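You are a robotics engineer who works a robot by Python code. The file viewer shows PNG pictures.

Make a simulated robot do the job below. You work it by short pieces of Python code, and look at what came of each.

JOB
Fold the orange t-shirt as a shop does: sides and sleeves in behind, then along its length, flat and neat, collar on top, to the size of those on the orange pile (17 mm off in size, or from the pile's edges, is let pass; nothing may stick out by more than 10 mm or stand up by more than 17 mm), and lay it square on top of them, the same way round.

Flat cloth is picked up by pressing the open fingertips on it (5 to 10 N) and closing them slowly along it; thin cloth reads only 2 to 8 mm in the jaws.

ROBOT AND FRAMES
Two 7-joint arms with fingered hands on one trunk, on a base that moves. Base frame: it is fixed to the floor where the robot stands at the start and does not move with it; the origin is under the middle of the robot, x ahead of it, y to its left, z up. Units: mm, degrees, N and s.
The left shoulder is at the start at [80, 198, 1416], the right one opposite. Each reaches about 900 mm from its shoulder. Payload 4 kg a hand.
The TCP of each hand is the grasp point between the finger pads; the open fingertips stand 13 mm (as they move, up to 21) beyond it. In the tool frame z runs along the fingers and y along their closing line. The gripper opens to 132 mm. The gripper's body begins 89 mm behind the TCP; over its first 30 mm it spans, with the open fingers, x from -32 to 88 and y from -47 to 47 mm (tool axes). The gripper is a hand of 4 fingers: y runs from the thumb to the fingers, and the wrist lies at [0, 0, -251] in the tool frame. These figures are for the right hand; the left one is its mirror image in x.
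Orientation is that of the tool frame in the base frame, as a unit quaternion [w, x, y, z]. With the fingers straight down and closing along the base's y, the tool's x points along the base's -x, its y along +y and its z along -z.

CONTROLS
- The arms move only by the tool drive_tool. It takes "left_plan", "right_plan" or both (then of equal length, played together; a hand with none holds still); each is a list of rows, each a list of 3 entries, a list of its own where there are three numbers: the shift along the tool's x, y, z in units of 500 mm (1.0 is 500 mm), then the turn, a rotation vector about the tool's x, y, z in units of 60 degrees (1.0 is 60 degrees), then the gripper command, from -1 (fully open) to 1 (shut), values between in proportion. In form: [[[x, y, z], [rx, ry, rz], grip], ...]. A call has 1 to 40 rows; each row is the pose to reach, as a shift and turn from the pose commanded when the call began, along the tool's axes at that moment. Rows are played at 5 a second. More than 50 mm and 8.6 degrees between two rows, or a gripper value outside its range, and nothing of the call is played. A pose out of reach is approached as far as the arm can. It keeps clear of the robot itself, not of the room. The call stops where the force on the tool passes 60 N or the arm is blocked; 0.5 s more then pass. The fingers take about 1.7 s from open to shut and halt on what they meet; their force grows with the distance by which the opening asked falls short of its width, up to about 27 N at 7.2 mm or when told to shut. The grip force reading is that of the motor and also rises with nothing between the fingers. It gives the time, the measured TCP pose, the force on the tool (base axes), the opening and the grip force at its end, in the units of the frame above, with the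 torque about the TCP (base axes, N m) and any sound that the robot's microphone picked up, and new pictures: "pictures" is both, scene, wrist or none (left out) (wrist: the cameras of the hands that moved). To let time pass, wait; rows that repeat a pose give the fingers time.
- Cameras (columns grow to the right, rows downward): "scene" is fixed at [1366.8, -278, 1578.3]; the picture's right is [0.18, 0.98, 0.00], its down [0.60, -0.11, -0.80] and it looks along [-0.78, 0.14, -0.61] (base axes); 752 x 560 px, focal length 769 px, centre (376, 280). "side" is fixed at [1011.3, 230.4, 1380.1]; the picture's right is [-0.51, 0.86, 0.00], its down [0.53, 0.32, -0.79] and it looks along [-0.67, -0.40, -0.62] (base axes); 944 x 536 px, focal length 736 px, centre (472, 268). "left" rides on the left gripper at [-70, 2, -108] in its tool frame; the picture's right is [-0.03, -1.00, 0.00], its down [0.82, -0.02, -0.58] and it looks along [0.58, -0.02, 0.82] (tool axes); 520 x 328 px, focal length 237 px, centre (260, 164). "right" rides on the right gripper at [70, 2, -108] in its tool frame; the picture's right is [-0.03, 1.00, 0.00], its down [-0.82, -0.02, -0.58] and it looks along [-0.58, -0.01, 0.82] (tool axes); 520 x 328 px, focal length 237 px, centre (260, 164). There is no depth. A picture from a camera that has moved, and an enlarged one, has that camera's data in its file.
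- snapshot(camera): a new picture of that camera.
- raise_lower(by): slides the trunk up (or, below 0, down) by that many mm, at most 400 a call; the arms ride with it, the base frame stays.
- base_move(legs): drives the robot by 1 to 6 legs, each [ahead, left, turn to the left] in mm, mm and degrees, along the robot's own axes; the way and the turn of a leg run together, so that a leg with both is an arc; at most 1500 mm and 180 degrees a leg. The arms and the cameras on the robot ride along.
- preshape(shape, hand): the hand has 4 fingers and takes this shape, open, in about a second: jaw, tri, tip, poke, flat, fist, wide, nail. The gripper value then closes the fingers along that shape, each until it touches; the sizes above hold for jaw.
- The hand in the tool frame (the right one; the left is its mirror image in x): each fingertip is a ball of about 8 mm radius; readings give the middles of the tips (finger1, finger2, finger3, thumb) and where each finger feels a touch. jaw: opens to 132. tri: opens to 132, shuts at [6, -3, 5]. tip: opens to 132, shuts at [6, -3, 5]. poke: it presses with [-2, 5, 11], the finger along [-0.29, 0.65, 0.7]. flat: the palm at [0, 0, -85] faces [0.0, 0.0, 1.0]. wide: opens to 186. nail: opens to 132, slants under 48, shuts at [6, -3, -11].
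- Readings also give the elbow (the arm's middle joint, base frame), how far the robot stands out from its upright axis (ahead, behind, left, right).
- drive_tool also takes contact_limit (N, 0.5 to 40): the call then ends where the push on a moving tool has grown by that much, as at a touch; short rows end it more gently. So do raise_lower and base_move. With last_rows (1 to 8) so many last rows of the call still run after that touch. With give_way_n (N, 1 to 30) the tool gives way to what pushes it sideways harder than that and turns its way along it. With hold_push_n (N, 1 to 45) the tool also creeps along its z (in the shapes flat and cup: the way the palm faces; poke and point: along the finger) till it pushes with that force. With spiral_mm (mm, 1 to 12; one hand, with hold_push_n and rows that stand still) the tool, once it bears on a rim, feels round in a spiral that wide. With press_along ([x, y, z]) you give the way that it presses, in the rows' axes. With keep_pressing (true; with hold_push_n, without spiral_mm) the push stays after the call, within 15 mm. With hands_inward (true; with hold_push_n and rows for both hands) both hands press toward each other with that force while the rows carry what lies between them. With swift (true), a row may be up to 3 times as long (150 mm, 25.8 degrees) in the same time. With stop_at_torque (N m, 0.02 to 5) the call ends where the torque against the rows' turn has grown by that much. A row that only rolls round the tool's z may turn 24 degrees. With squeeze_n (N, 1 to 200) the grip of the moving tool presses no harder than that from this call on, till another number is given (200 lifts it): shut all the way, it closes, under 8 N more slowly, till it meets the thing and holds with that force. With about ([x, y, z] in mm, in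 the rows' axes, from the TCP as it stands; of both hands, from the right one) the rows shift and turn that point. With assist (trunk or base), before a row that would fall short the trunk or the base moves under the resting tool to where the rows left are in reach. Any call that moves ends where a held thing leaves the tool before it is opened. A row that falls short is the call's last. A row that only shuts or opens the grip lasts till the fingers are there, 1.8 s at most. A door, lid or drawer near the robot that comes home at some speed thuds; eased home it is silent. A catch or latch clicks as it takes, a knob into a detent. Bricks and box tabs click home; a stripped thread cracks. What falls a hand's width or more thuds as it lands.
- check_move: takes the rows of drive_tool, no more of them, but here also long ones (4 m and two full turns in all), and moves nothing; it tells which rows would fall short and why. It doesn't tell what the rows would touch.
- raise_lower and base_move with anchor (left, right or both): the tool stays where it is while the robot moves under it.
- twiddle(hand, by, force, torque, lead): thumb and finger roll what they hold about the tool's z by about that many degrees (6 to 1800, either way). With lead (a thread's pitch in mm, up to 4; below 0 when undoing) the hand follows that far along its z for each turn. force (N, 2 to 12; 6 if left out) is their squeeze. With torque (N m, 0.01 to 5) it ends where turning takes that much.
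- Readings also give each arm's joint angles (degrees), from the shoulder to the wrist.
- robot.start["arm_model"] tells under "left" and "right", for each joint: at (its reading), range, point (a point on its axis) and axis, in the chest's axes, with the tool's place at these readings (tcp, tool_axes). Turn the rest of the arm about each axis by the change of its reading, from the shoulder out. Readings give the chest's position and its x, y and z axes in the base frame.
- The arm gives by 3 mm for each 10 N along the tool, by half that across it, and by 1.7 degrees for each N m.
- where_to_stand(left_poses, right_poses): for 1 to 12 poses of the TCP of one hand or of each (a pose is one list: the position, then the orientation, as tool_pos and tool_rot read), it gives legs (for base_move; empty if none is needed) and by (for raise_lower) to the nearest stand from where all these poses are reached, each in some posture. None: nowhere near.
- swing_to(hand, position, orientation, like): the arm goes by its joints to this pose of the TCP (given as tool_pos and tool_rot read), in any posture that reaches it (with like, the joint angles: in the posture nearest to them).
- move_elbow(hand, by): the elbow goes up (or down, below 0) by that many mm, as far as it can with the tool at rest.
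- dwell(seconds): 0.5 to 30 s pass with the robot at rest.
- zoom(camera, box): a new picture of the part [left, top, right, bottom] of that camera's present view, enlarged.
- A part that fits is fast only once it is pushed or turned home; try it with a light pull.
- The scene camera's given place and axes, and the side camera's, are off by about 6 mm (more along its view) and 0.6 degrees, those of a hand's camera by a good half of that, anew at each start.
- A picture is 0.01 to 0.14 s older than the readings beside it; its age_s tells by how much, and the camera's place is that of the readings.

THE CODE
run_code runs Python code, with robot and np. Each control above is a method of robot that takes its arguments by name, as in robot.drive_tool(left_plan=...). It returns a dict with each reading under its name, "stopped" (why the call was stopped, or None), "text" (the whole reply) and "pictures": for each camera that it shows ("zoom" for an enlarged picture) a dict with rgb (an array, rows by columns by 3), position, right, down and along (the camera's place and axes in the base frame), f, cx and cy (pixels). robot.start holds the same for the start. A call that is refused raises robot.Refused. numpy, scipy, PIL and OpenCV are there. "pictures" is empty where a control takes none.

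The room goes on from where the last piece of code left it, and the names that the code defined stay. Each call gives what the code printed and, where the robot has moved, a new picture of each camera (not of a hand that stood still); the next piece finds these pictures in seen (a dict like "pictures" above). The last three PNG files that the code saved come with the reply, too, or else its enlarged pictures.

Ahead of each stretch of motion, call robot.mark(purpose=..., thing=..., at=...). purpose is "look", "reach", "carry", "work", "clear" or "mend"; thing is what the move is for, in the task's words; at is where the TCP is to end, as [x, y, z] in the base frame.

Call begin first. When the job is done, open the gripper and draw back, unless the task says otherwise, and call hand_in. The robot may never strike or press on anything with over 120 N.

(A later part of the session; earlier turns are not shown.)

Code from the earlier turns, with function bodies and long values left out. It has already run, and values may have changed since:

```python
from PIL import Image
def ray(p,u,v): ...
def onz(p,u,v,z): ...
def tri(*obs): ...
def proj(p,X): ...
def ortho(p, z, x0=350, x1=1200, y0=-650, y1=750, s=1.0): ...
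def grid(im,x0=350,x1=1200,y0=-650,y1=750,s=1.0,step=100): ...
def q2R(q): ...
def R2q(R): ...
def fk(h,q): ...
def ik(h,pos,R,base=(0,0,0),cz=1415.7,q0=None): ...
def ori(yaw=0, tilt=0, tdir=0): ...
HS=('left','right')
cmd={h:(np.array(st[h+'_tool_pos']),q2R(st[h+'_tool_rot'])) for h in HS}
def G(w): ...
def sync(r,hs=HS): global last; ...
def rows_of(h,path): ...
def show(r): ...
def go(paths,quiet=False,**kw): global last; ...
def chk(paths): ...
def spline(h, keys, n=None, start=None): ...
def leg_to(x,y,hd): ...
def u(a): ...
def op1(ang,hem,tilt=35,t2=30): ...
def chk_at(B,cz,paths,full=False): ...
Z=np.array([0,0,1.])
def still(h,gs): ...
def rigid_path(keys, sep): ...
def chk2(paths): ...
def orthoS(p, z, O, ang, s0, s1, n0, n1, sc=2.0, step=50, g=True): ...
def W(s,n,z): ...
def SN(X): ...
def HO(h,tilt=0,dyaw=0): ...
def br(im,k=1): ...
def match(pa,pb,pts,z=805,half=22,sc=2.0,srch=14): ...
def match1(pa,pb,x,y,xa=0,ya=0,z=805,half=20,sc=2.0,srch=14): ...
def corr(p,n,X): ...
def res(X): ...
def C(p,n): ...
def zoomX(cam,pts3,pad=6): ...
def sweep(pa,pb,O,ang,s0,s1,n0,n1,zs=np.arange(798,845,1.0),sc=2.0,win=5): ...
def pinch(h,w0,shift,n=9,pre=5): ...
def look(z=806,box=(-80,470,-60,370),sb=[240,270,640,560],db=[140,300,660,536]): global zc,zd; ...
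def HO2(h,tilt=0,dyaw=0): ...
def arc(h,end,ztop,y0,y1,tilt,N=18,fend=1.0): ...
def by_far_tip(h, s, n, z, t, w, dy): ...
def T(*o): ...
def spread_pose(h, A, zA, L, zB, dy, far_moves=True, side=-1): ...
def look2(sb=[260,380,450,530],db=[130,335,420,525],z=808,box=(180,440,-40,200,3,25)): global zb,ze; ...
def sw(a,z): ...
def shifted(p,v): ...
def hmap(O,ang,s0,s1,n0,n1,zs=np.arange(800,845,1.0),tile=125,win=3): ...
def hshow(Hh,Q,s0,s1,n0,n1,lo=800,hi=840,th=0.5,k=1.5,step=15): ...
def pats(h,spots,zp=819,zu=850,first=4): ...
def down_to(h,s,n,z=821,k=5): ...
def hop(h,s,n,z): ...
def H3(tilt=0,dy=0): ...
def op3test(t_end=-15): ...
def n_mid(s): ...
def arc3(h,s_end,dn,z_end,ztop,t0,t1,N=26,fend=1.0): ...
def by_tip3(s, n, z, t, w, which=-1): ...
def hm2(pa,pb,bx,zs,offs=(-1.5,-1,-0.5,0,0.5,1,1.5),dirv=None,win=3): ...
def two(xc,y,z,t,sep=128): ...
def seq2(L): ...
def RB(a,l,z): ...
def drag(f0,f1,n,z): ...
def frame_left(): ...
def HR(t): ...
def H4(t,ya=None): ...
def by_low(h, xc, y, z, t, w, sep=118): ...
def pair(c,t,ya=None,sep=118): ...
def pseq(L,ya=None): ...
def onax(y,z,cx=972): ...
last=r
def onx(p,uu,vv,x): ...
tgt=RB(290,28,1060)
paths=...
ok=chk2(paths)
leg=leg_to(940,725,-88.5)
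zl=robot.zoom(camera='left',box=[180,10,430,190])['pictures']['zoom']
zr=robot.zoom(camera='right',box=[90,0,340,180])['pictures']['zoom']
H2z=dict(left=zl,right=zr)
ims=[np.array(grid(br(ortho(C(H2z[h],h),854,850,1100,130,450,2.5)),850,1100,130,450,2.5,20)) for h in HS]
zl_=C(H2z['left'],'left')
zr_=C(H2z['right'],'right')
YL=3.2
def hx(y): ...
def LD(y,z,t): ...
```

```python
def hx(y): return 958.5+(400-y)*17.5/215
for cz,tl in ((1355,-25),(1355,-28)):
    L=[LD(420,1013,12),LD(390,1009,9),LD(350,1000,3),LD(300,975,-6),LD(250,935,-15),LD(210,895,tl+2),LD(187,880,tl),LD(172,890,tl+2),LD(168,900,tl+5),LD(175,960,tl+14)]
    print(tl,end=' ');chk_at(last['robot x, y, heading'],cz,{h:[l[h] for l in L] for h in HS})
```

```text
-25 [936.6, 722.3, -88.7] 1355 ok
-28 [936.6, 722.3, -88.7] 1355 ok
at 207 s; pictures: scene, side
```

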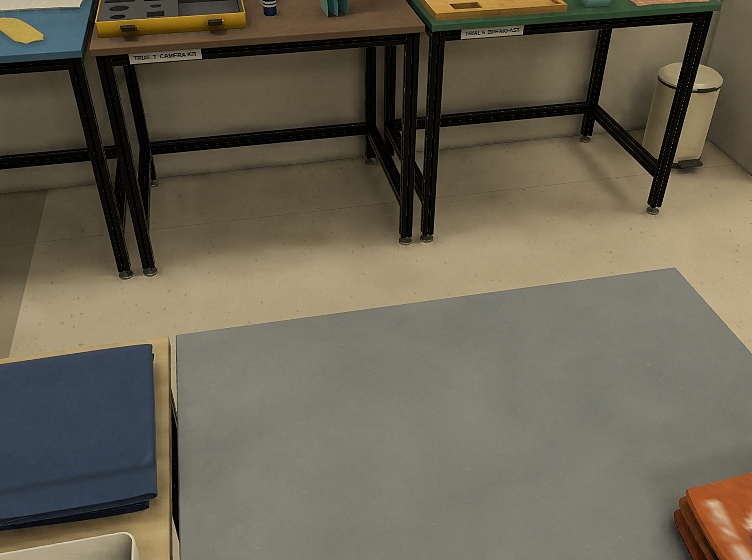

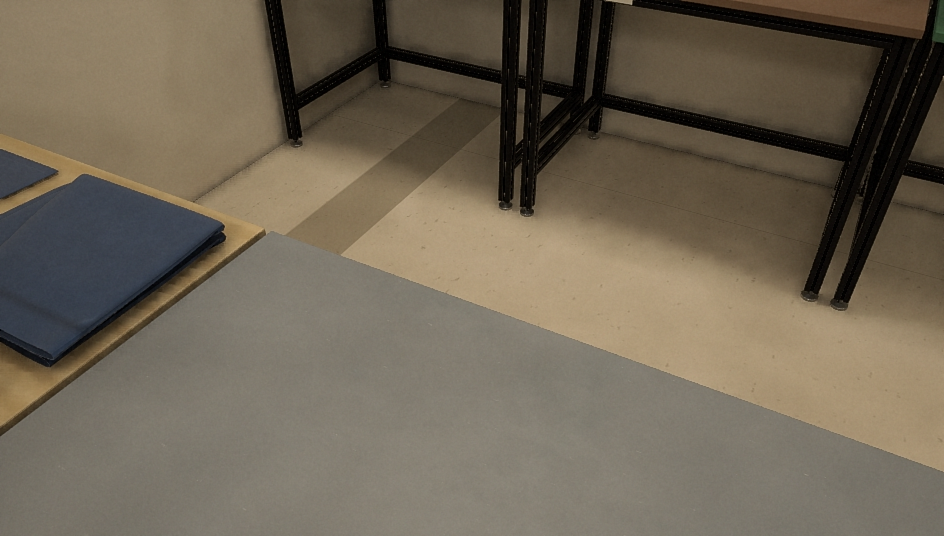

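```python
robot.mark(purpose='carry',thing='folded orange t-shirt onto the orange pile',at=[float(v) for v in LD(290,968,-8)['left'][0]])
c0=last['chest position'][2]
r=robot.raise_lower(by=1355-c0);dz=r['chest position'][2]-c0;last=r
print(r['stopped'],dz)
for h in HS: cmd[h]=(cmd[h][0]+Z*dz,cmd[h][1])
H3a={c:robot.snapshot(camera=c)['pictures'][c] for c in HS}
if not r['stopped']:
    K=[(3,LD(422,1013,12)),(6,LD(390,1009,9)),(9,LD(350,1000,3)),(15,LD(290,968,-8))]
    paths={h:spline(h,[(n,*p[h],1.0) for n,p in K]) for h in HS}
    r=go(paths)
    print(r['left_fingertips'],r['right_fingertips'])
Image.fromarray(np.hstack([br(H3a[h]['rgb'],1.5) for h in HS])).save('a.png')
```

```text
None -42.700000000000045
t 211.7 stopped None base [936.5, 722.3, -88.7] chest z 1357.2
  left [1025.3, 294.0, 966.0] [-0.002, -0.026, 0.997, 0.07] F [0.0, 0.8, 0.1] open 10.8 gf 26.9 q [-17.5, -20.1, 78.1, 52.8, 107.6, 165.0, -55.0] el [1109.0, 548.0, 1141.0]
  right [907.7, 287.4, 966.1] [-0.001, -0.027, 0.997, 0.07] F [-2.3, 0.0, -1.0] open 0.0 gf 27.5 q [-22.0, -17.3, 80.6, 45.1, 116.2, 156.0, -45.5] el [789.0, 531.0, 1154.0]
[[-18.1, 10.2, 4.0], [17.7, 11.6, 4.7], [18.3, -6.9, 0.7], [-18.2, -7.4, 1.5]] [[17.6, 11.6, 6.9], [-17.5, 9.3, 8.0], [-17.8, -8.7, 4.5], [18.0, -7.1, 6.1]]
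at 212 s; pictures: scene, right, left, side, a.png
```

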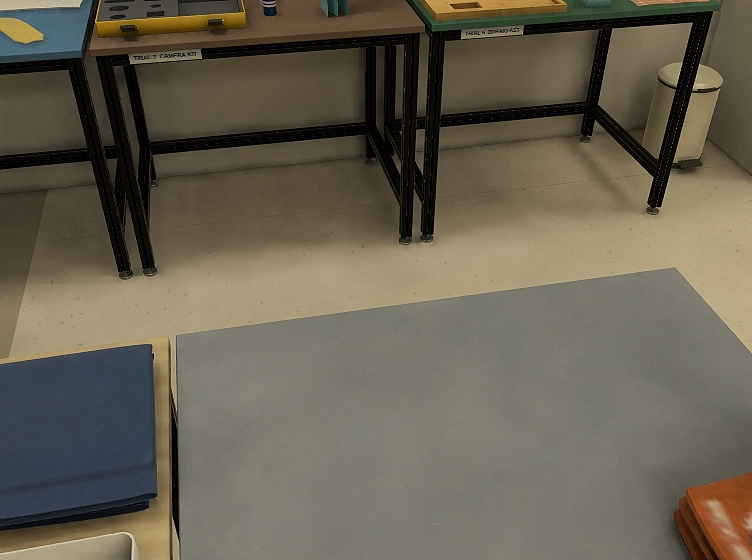

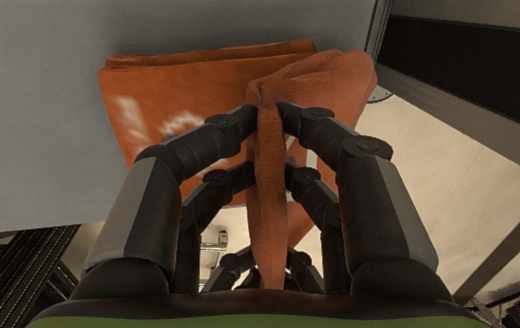

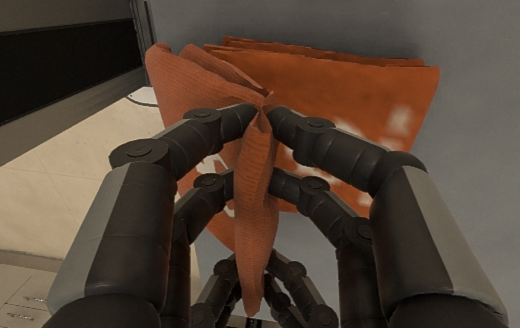

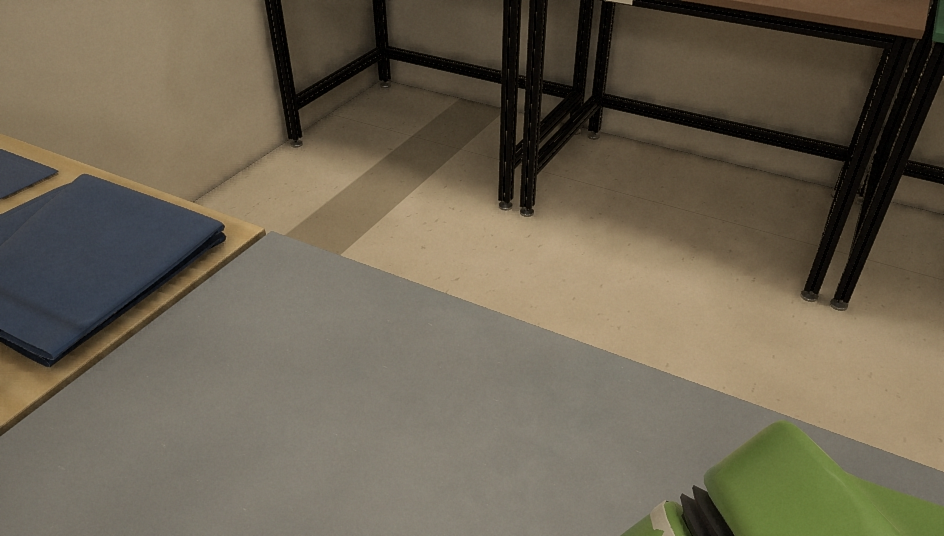

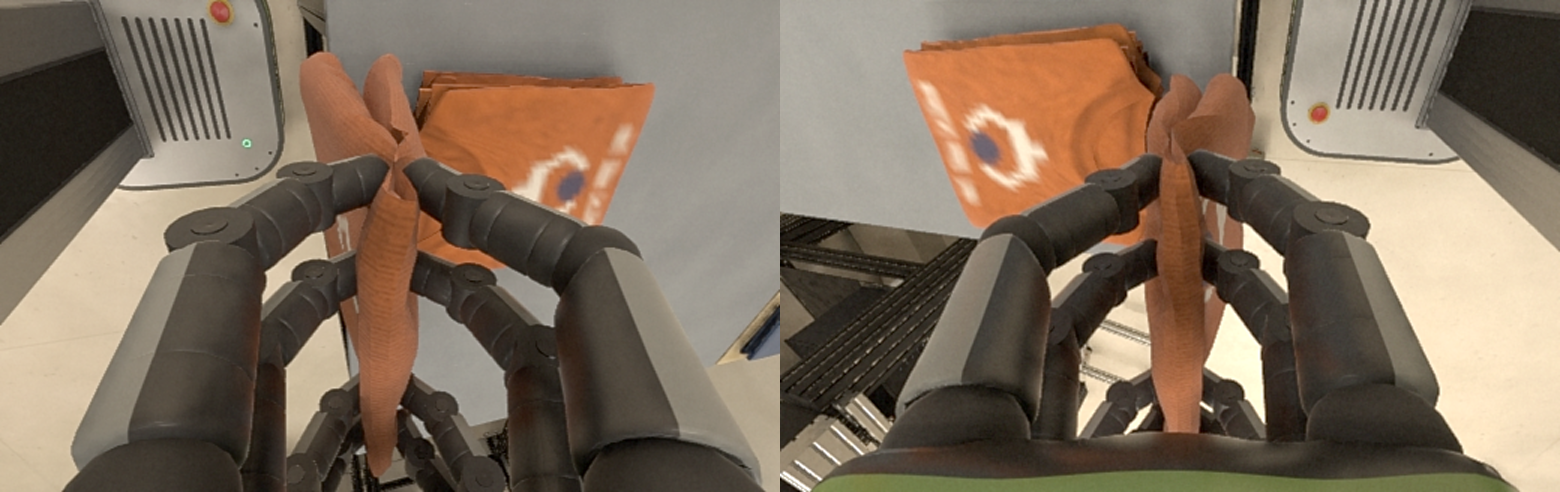

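```python
H3={c:seen[c] for c in ('left','right')}
zl=robot.zoom(camera='left',box=[125,15,305,135])['pictures']['zoom']
zr=robot.zoom(camera='right',box=[215,15,395,135])['pictures']['zoom']
H3z=dict(left=zl,right=zr)
Image.fromarray(br(zl['rgb'],2.5)).save('a.png');Image.fromarray(br(zr['rgb'],2.5)).save('b.png')
ims=[np.array(grid(br(ortho(C(H3[h],h),857,850,1100,130,450,2.5)),850,1100,130,450,2.5,20)) for h in HS]
Image.fromarray(np.hstack(ims)).save('c.png')
print([C(H3[h],h)['position'] for h in HS])
```

```text
[array([1094.71763388,  286.45664154, 1071.52331129]), array([ 835.80404781,  269.94714854, 1079.33658161])]
at 213 s; pictures: a.png, b.png, c.png
```

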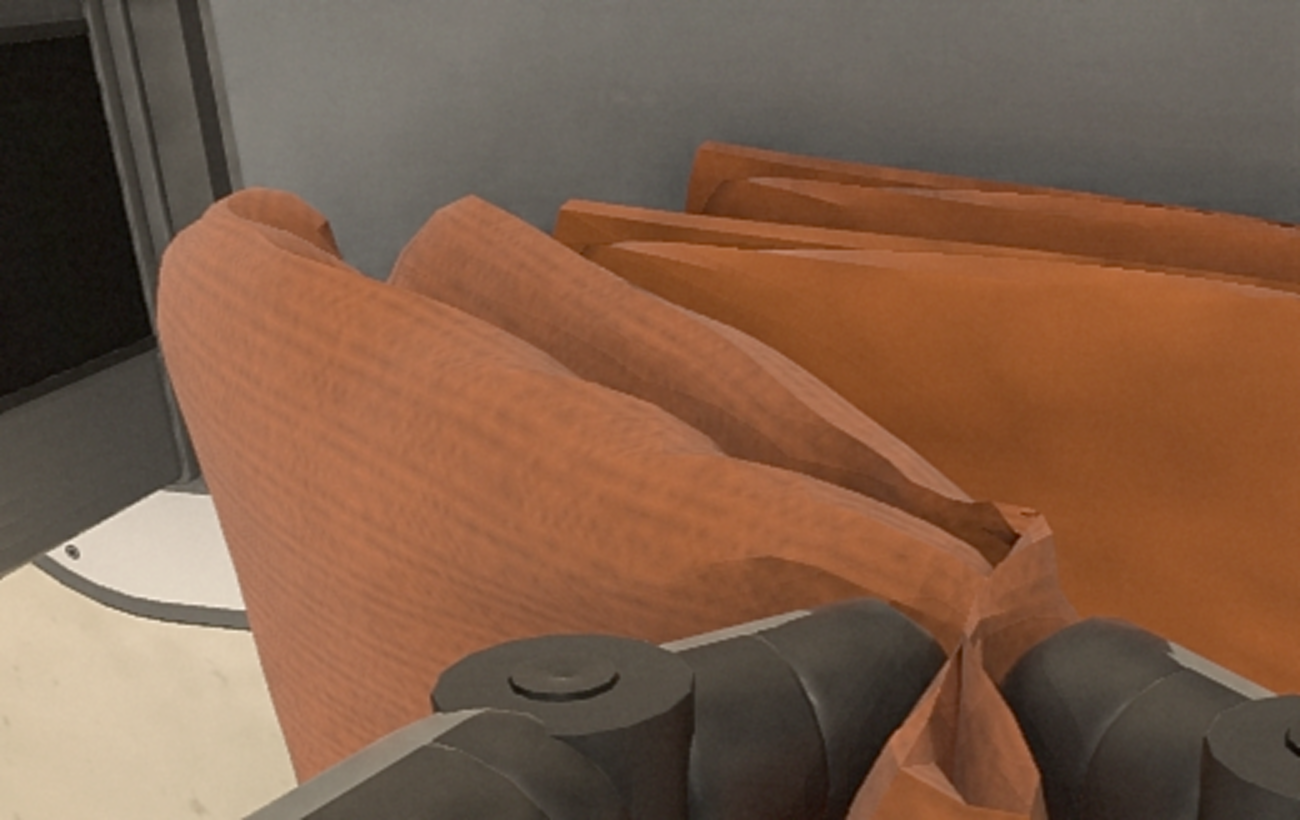

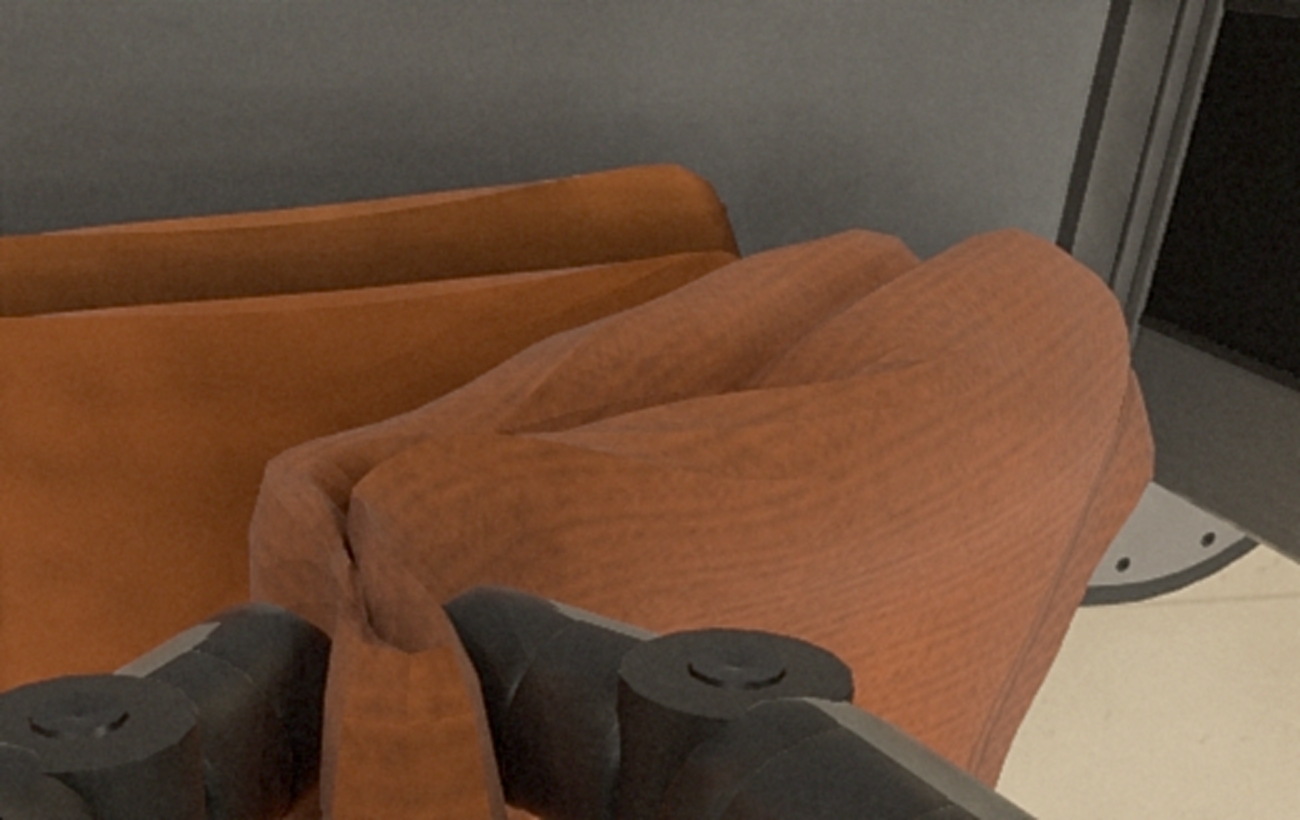

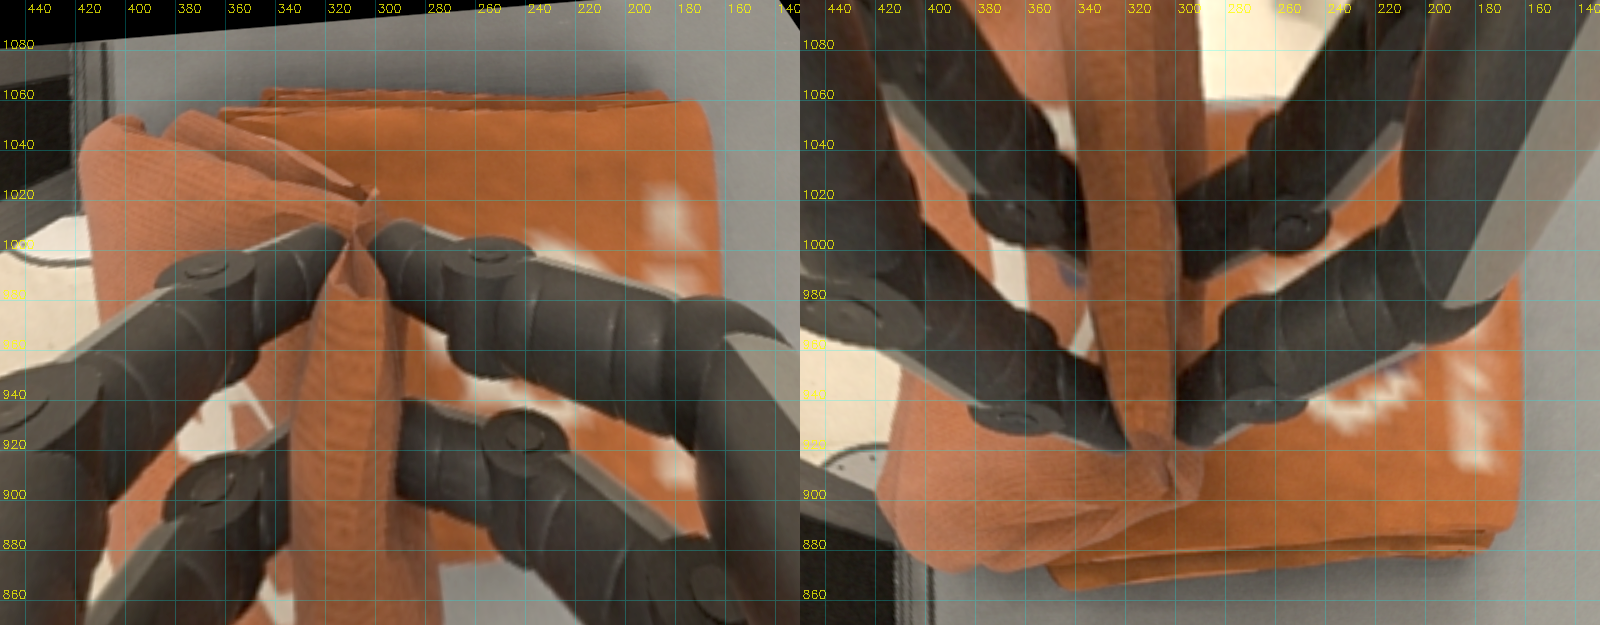

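```python
robot.mark(purpose='carry',thing='folded orange t-shirt onto the orange pile',at=[float(v) for v in LD(199,886,-27)['left'][0]])
K=[(5,LD(250,933,-16)),(10,LD(215,898,-24)),(13,LD(199,886,-27))]
paths={h:spline(h,[(n,*p[h],1.0) for n,p in K]) for h in HS}
r=go(paths)
print(r['left_fingertips'],r['right_fingertips'])
H4_={c:r['pictures'][c] for c in r['pictures']}
```

```text
t 216.5 stopped None base [936.5, 722.4, -88.7] chest z 1355.4
  left [1032.9, 202.6, 884.3] [-0.005, -0.026, 0.972, 0.233] F [-0.7, 2.1, 3.1] open 10.6 gf 26.6 q [-11.6, 36.1, 28.8, 18.6, 131.3, 141.3, -41.1] el [1091.0, 386.0, 1181.0]
  right [916.1, 195.5, 885.2] [-0.007, -0.028, 0.972, 0.233] F [-2.7, 3.2, 5.2] open 0.0 gf 27.3 q [-16.5, 45.1, 19.5, 15.7, 136.5, 135.0, -35.2] el [831.0, 366.0, 1198.0]
[[-18.0, 10.8, 5.1], [17.3, 11.9, 5.5], [18.3, -6.9, 0.7], [-18.2, -7.4, 1.5]] [[17.9, 11.9, 8.2], [-17.5, 9.3, 8.0], [-17.7, -8.0, 4.8], [18.3, -5.9, 6.4]]
at 217 s; pictures: scene, right, left, side
```

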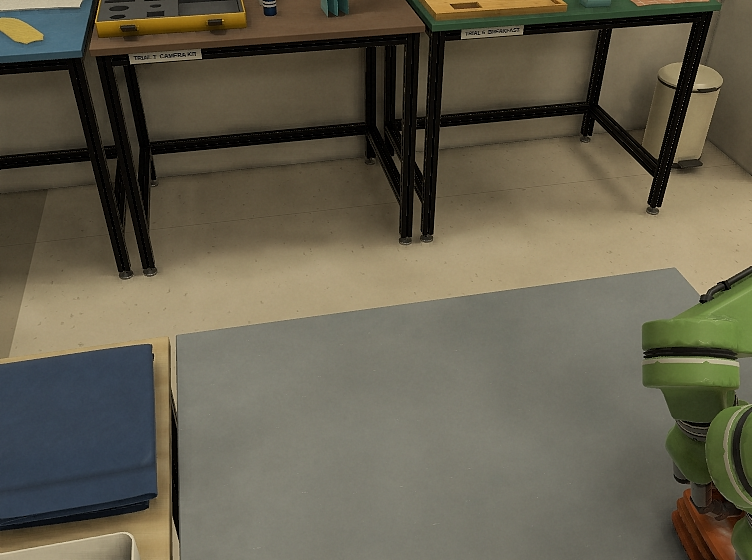

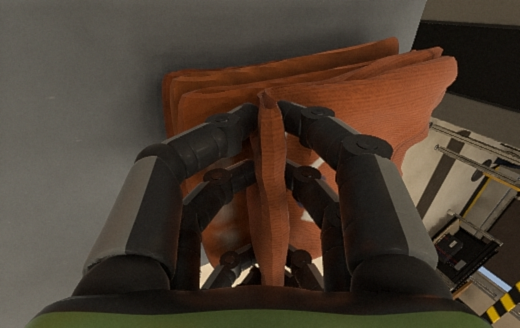

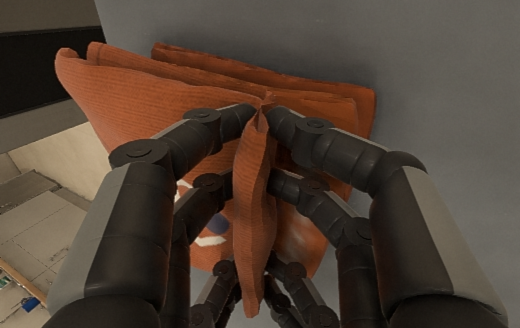

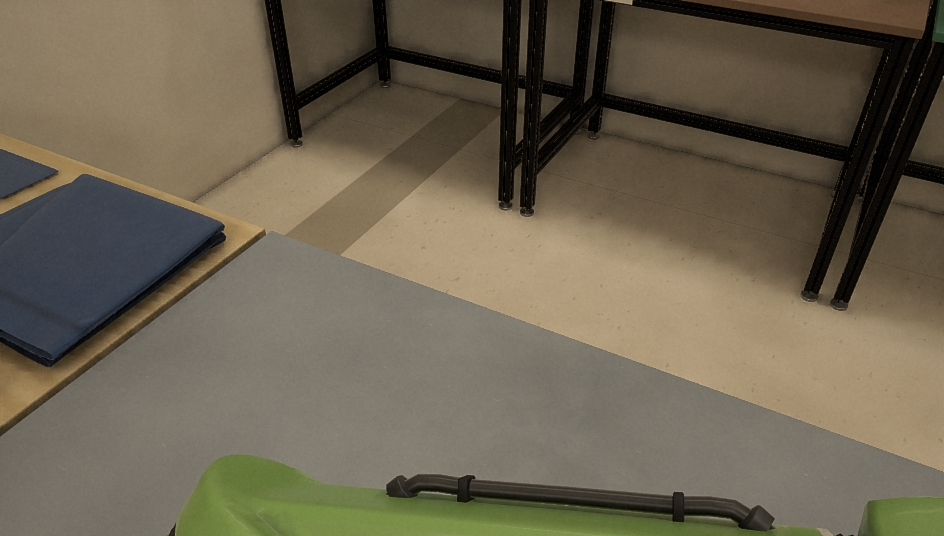

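```python
zl=robot.zoom(camera='left',box=[35,15,275,175])['pictures']['zoom']
zr=robot.zoom(camera='right',box=[245,15,485,175])['pictures']['zoom']
H4z=dict(left=zl,right=zr)
Image.fromarray(br(zl['rgb'],2.5)).save('a.png');Image.fromarray(br(zr['rgb'],2.5)).save('b.png')
ims=[np.array(grid(br(ortho(C(H4_[h],h),868,850,1100,130,450,2.5)),850,1100,130,450,2.5,20)) for h in HS]
Image.fromarray(np.hstack(ims)).save('c.png')
print([C(H4_[h],h)['position'] for h in HS])
```

```text
Traceback (most recent call last):
  File "code93", line 5, in <module>
    ims=[np.array(grid(br(ortho(C(H4_[h],h),868,850,1100,130,450,2.5)),850,1100,130,450,2.5,20)) for h in HS]
                                  ~~~^^^
KeyError: 'left'
at 218 s; pictures: a.png, b.png
```

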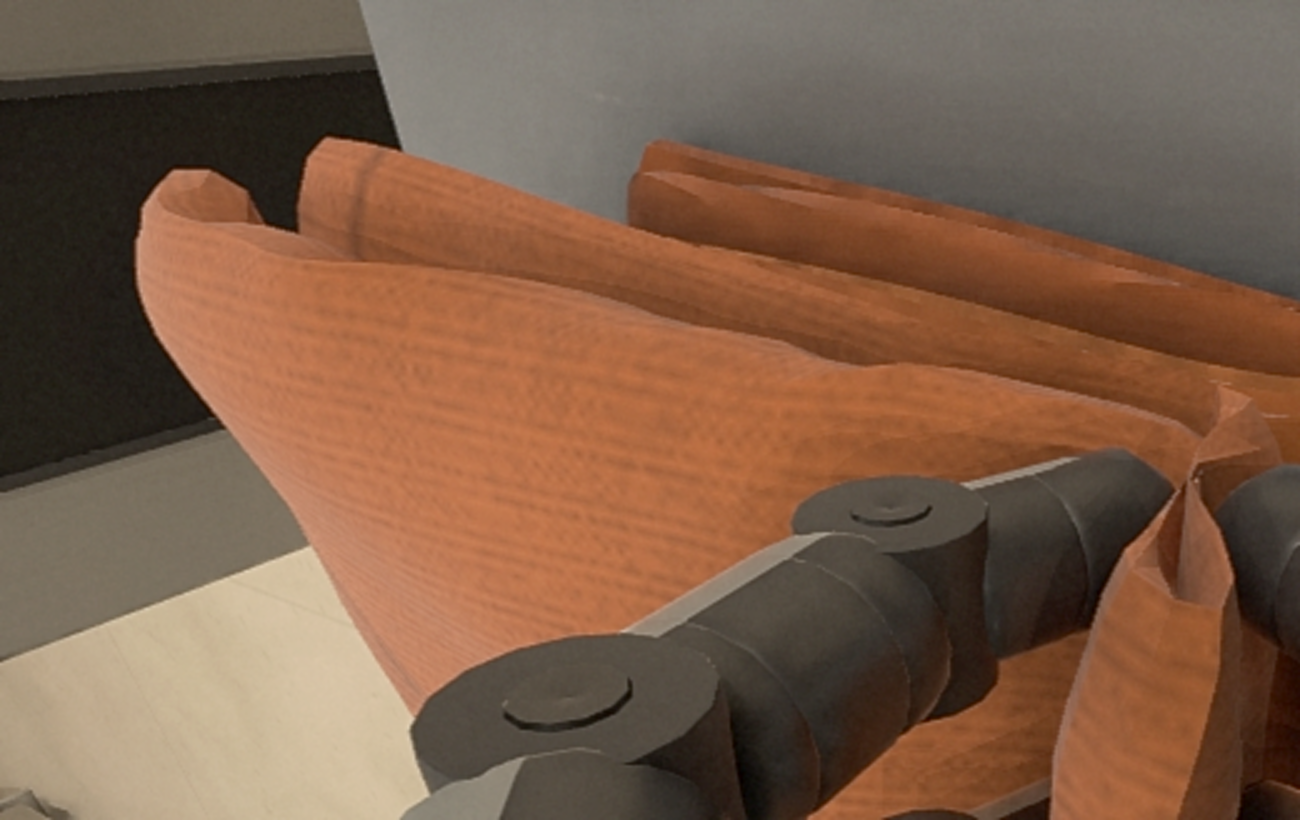

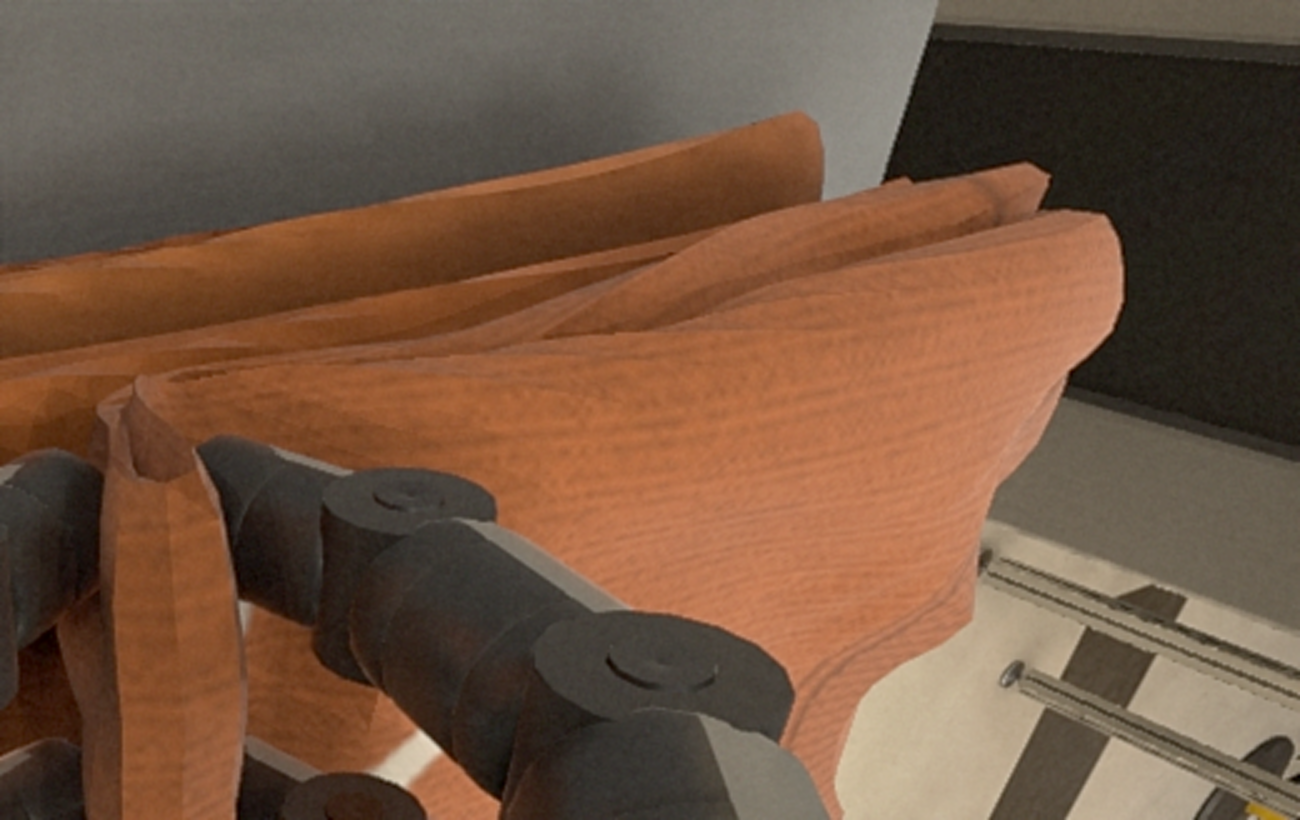

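```python
H4_={c:robot.snapshot(camera=c)['pictures'][c] for c in HS}
zl_=C(H4z['left'],'left');zr_=C(H4z['right'],'right')
print(zl_['position'],zr_['position'])
for nm,(p,uu,vv) in dict(Lhem=(zl_,328,138),Lsh=(zl_,175,170),Lsh2=(zl_,137,260),Llow=(zl_,655,141),Llow2=(zl_,637,175),Rhem=(zr_,1045,172),Rsh=(zr_,1105,215),Rsh2=(zr_,1123,290),Rtip=(zr_,972,620),Rlow=(zr_,805,113)).items():
    print(nm,[onz(p,uu/2.5,vv/2.5,z).round(0).tolist() for z in ((812,832) if 'low' in nm else (850,860,870,880))])
ims=[np.array(grid(br(ortho(C(H4_[h],h),868,850,1100,130,450,2.5)),850,1100,130,450,2.5,20)) for h in HS]
Image.fromarray(np.hstack(ims)).save('c.png')
zs=robot.zoom(camera='scene',box=[652,460,752,560])['pictures']['zoom']
Image.fromarray(br(zs['rgb'],1)).save('d.png')
```

```text
[1104.11957384  160.55614978  979.78215213] [846.47473077 141.05350978 987.66477594]
Lhem [[1059.0, 376.0, 850.0], [1063.0, 359.0, 860.0], [1066.0, 343.0, 870.0], [1070.0, 326.0, 880.0]]
Lsh [[1048.0, 423.0, 850.0], [1052.0, 403.0, 860.0], [1056.0, 383.0, 870.0], [1061.0, 362.0, 880.0]]
Lsh2 [[1028.0, 448.0, 850.0], [1034.0, 426.0, 860.0], [1040.0, 404.0, 870.0], [1046.0, 382.0, 880.0]]
Llow [[1059.0, 346.0, 812.0], [1064.0, 324.0, 832.0]]
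Llow2 [[1053.0, 352.0, 812.0], [1059.0, 329.0, 832.0]]
Rhem [[876.0, 398.0, 850.0], [874.0, 379.0, 860.0], [872.0, 361.0, 870.0], [869.0, 342.0, 880.0]]
Rsh [[884.0, 424.0, 850.0], [881.0, 403.0, 860.0], [879.0, 383.0, 870.0], [876.0, 362.0, 880.0]]
Rsh2 [[899.0, 443.0, 850.0], [896.0, 421.0, 860.0], [892.0, 399.0, 870.0], [888.0, 377.0, 880.0]]
Rtip [[975.0, 445.0, 850.0], [965.0, 423.0, 860.0], [956.0, 401.0, 870.0], [947.0, 379.0, 880.0]]
Rlow [[870.0, 381.0, 812.0], [867.0, 353.0, 832.0]]
at 218 s; pictures: c.png, d.png
```

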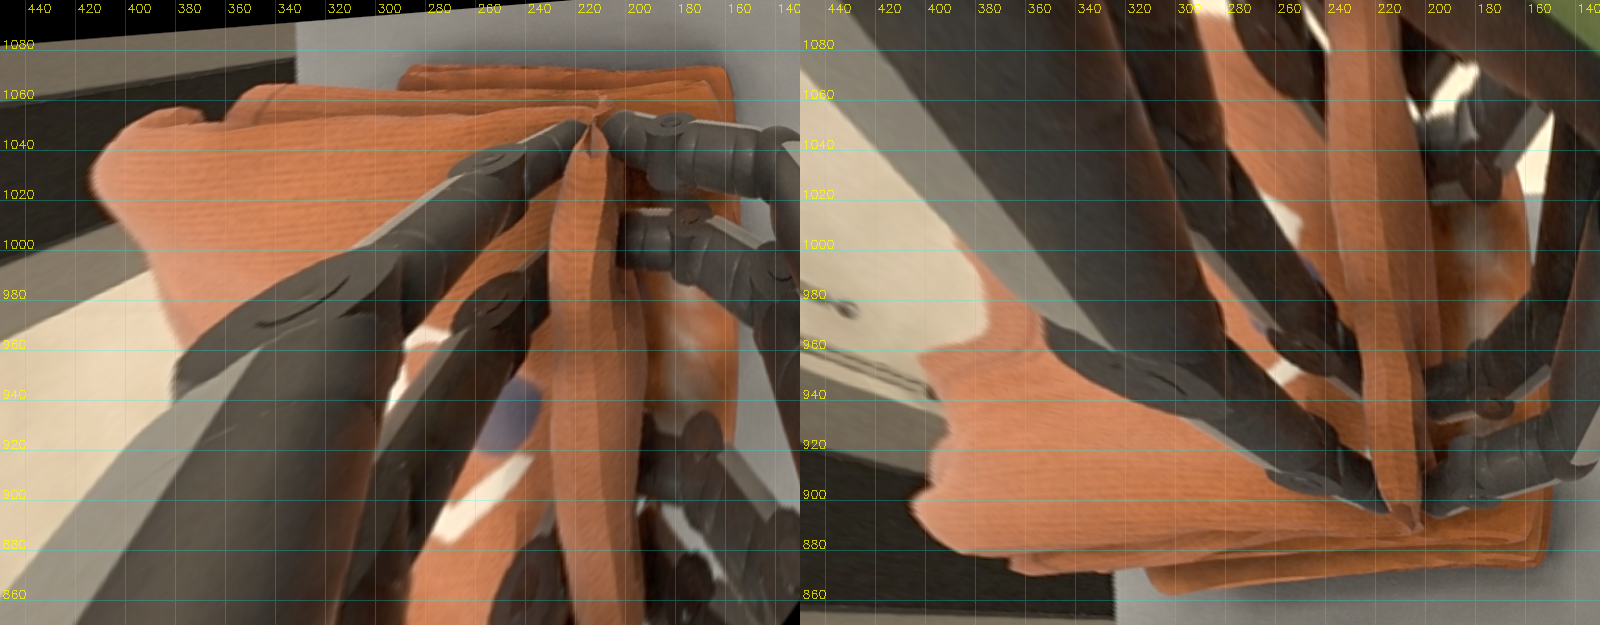

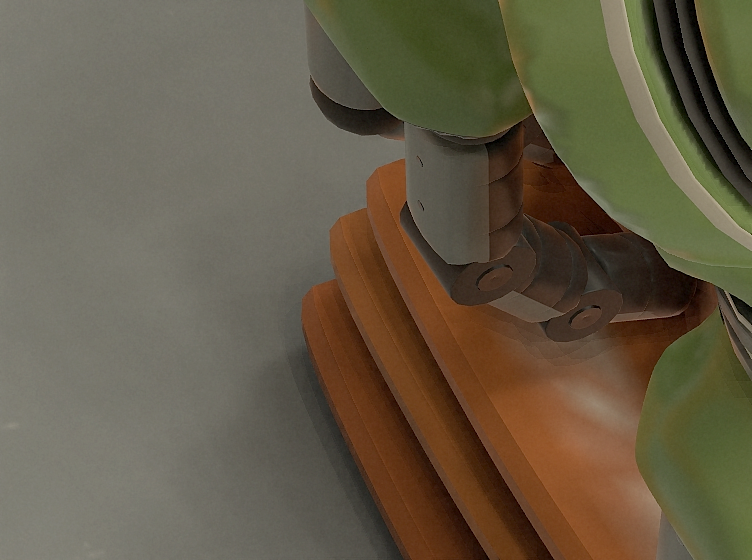

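```python
for h,p,pts in (('left',zl_,dict(pinch=(1187,482),nose=(1200,603),nose2=(1135,570))),('right',zr_,dict(pinch=(135,400),nose=(160,480)))):
    P=np.array(last[h+'_tool_pos']);R=q2R(last[h+'_tool_rot']);sg=-1 if h=='left' else 1
    for nm,(uu,vv) in pts.items():
        o,d=ray(p,uu/2.5,vv/2.5);o=R.inv().apply(o-P);d=R.inv().apply(d)
        print(h,nm,[(o+d*(sg*x-o[0])/d[0]).round(0).tolist() for x in (20,25,30,35)])
# far end of the nose seen by the other hand's camera
print(last['left_force'],last['right_force'])
zl2=robot.zoom(camera='left',box=[200,228,320,328])['pictures']['zoom']
zr2=robot.zoom(camera='right',box=[200,200,320,300])['pictures']['zoom']
Image.fromarray(np.hstack([br(zl2['rgb'],1.5),br(zr2['rgb'],1.5)])).save('a.png')
```

```text
left pinch [[-20.0, 1.0, 15.0], [-25.0, 1.0, 3.0], [-30.0, 1.0, -9.0], [-35.0, 2.0, -22.0]]
left nose [[-20.0, 0.0, -12.0], [-25.0, 0.0, -21.0], [-30.0, 1.0, -31.0], [-35.0, 1.0, -40.0]]
left nose2 [[-20.0, 6.0, -6.0], [-25.0, 6.0, -16.0], [-30.0, 5.0, -26.0], [-35.0, 5.0, -36.0]]
right pinch [[20.0, 3.0, 40.0], [25.0, 3.0, 25.0], [30.0, 3.0, 11.0], [35.0, 3.0, -4.0]]
right nose [[20.0, 5.0, 13.0], [25.0, 5.0, 1.0], [30.0, 5.0, -11.0], [35.0, 4.0, -23.0]]
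[-0.7, 2.1, 3.1] [-2.7, 3.2, 5.2]
at 218 s; pictures: a.png
```

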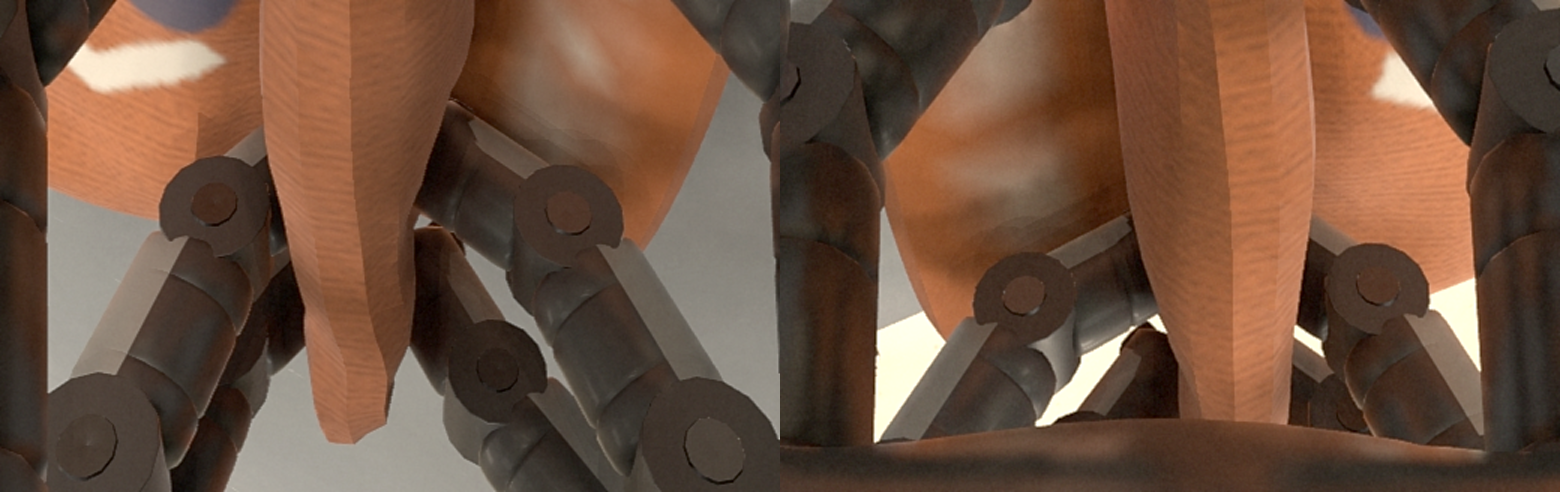

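```python
X,e=tri((C(zl2,'left'),350/1.5,441/1.5),(zr_,160/2.5,480/2.5));print(X,e)
P=np.array(last['right_tool_pos']);R=q2R(last['right_tool_rot']);print(R.inv().apply(X-P))
for h in HS:
    P=np.array(last[h+'_tool_pos']);R=q2R(last[h+'_tool_rot'])
    print(h,[(P+R.apply(t)).round(0).tolist() for t in last[h+'_fingertips']])
```

```text
[884.1 190.  901.5] [0.3, 0.3]
[ 32.27315868   4.13365576 -16.16465648]
left [[1050.0, 215.0, 885.0], [1015.0, 215.0, 885.0], [1015.0, 196.0, 881.0], [1051.0, 198.0, 880.0]]
right [[897.0, 209.0, 883.0], [933.0, 208.0, 882.0], [934.0, 192.0, 877.0], [898.0, 192.0, 877.0]]
at 218 s; pictures: none, as the robot has not moved
```

```python
def by_tip(h,xc,y,z,t,w,ya=YL,sep=118):
    d=u(ya+90);c,sn=np.cos(np.radians(t)),np.sin(np.radians(t))
    tip=np.array([xc,y,z])+u(ya)*(sep/2 if h=='left' else -sep/2)
    return (tip+(w/2+8)*(-c*d+sn*Z)-5*(-sn*d-c*Z),H4(t,ya),G(w))
print(cmd['left'][0],by_tip('left',hx(199)-0.6,209.7,886,-27,3)[0])
XN=977.0
paths={}
for h in HS:
    p=[(*by_tip(h,x,y,886,-27,3)[:2],1.0) for x,y in ((975.2,205),(976.4,199),(XN,195.5),(XN,195))]
    p+=[by_tip(h,XN,195,z,t,w) for z,t,w in ((886.5,-26,10),(887.5,-23,21),(889,-19,33),(890.5,-15,45),(892,-12,56),(893,-11,62))]
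    paths[h]=p
print([np.round(p[0],0).tolist() for p in paths['left']])
if chk2(paths):
    robot.mark(purpose='carry',thing='folded orange t-shirt onto the orange pile',at=[float(v) for v in paths['left'][-1][0]])
    r=go(paths)
    for h in HS:
        P=np.array(last[h+'_tool_pos']);R=q2R(last[h+'_tool_rot'])
        print(h,[(P+R.apply(t)).round(0).tolist() for t in last[h+'_fingertips']])
```

```text
[1033.7684702   202.29346879  886.        ] [1033.76768696  202.27569196  886.14212287]
[[1035.0, 198.0, 886.0], [1036.0, 192.0, 886.0], [1037.0, 188.0, 886.0], [1037.0, 188.0, 886.0], [1037.0, 184.0, 885.0], [1037.0, 179.0, 885.0], [1037.0, 174.0, 886.0], [1038.0, 168.0, 887.0], [1038.0, 162.0, 889.0], [1038.0, 159.0, 890.0]]
ok
t 221.1 stopped None base [936.5, 722.4, -88.7] chest z 1357.0
  left [1037.7, 159.8, 888.8] [-0.003, -0.028, 0.995, 0.095] F [-0.1, 1.1, 1.6] open 61.4 gf 0.1 q [-11.9, 25.2, 33.6, 35.9, 133.6, 132.9, -34.8] el [1095.0, 418.0, 1149.0]
  right [919.5, 153.5, 888.3] [-0.003, -0.027, 0.995, 0.097] F [-1.5, 0.6, -0.4] open 61.7 gf 0.0 q [-17.2, 33.6, 21.6, 39.0, 134.7, 132.1, -32.3] el [823.0, 400.0, 1151.0]
left [[1053.0, 199.0, 891.0], [1017.0, 197.0, 891.0], [1022.0, 121.0, 876.0], [1057.0, 123.0, 876.0]]
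right [[899.0, 192.0, 891.0], [936.0, 193.0, 891.0], [940.0, 118.0, 876.0], [902.0, 114.0, 876.0]]
at 221 s; pictures: scene, right, left, side
```

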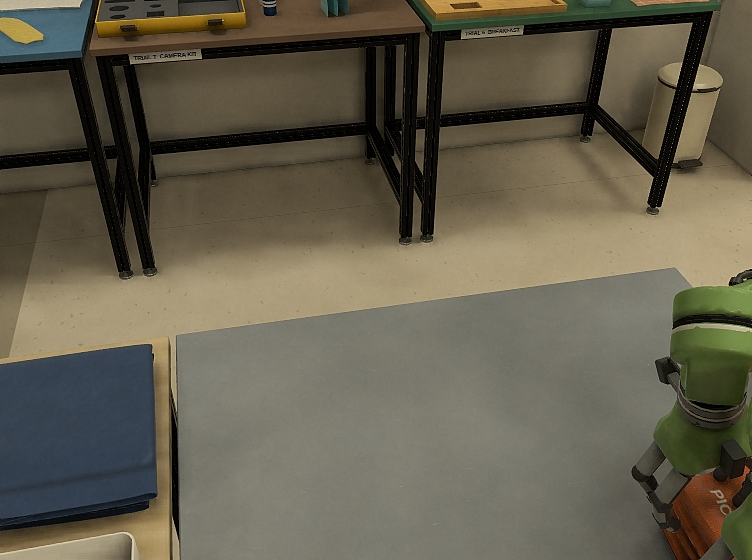

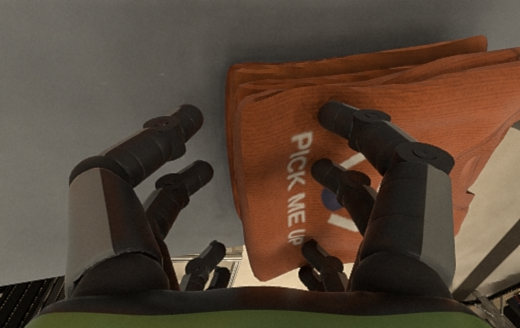

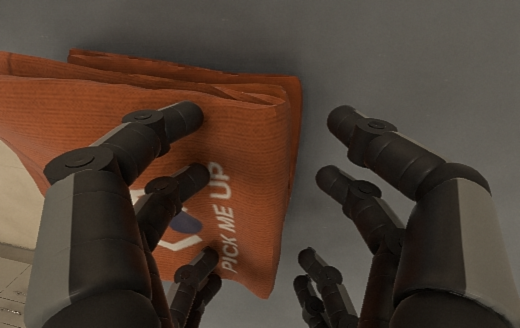

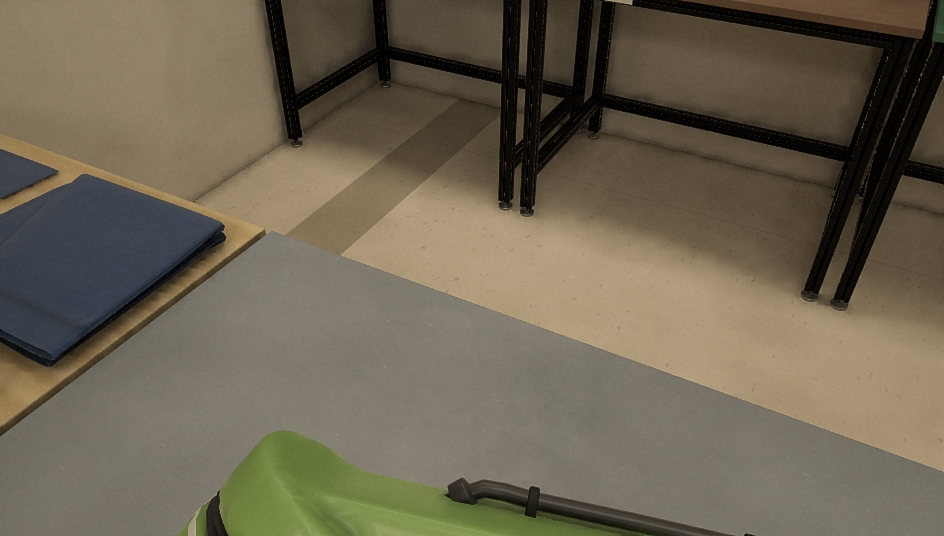

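```python
H5={c:seen[c] for c in ('left','right','scene')}
zl=robot.zoom(camera='left',box=[0,30,330,310])['pictures']['zoom']
zr=robot.zoom(camera='right',box=[200,20,520,300])['pictures']['zoom']
zs=robot.zoom(camera='scene',box=[632,440,752,560])['pictures']['zoom']
H5z=dict(left=zl,right=zr,scene=zs)
Image.fromarray(br(zl['rgb'],2.5)).save('a.png');Image.fromarray(br(zr['rgb'],2.5)).save('b.png');Image.fromarray(br(zs['rgb'],1.5)).save('c.png')
```

```text
at 221 s; pictures: a.png, b.png, c.png
```

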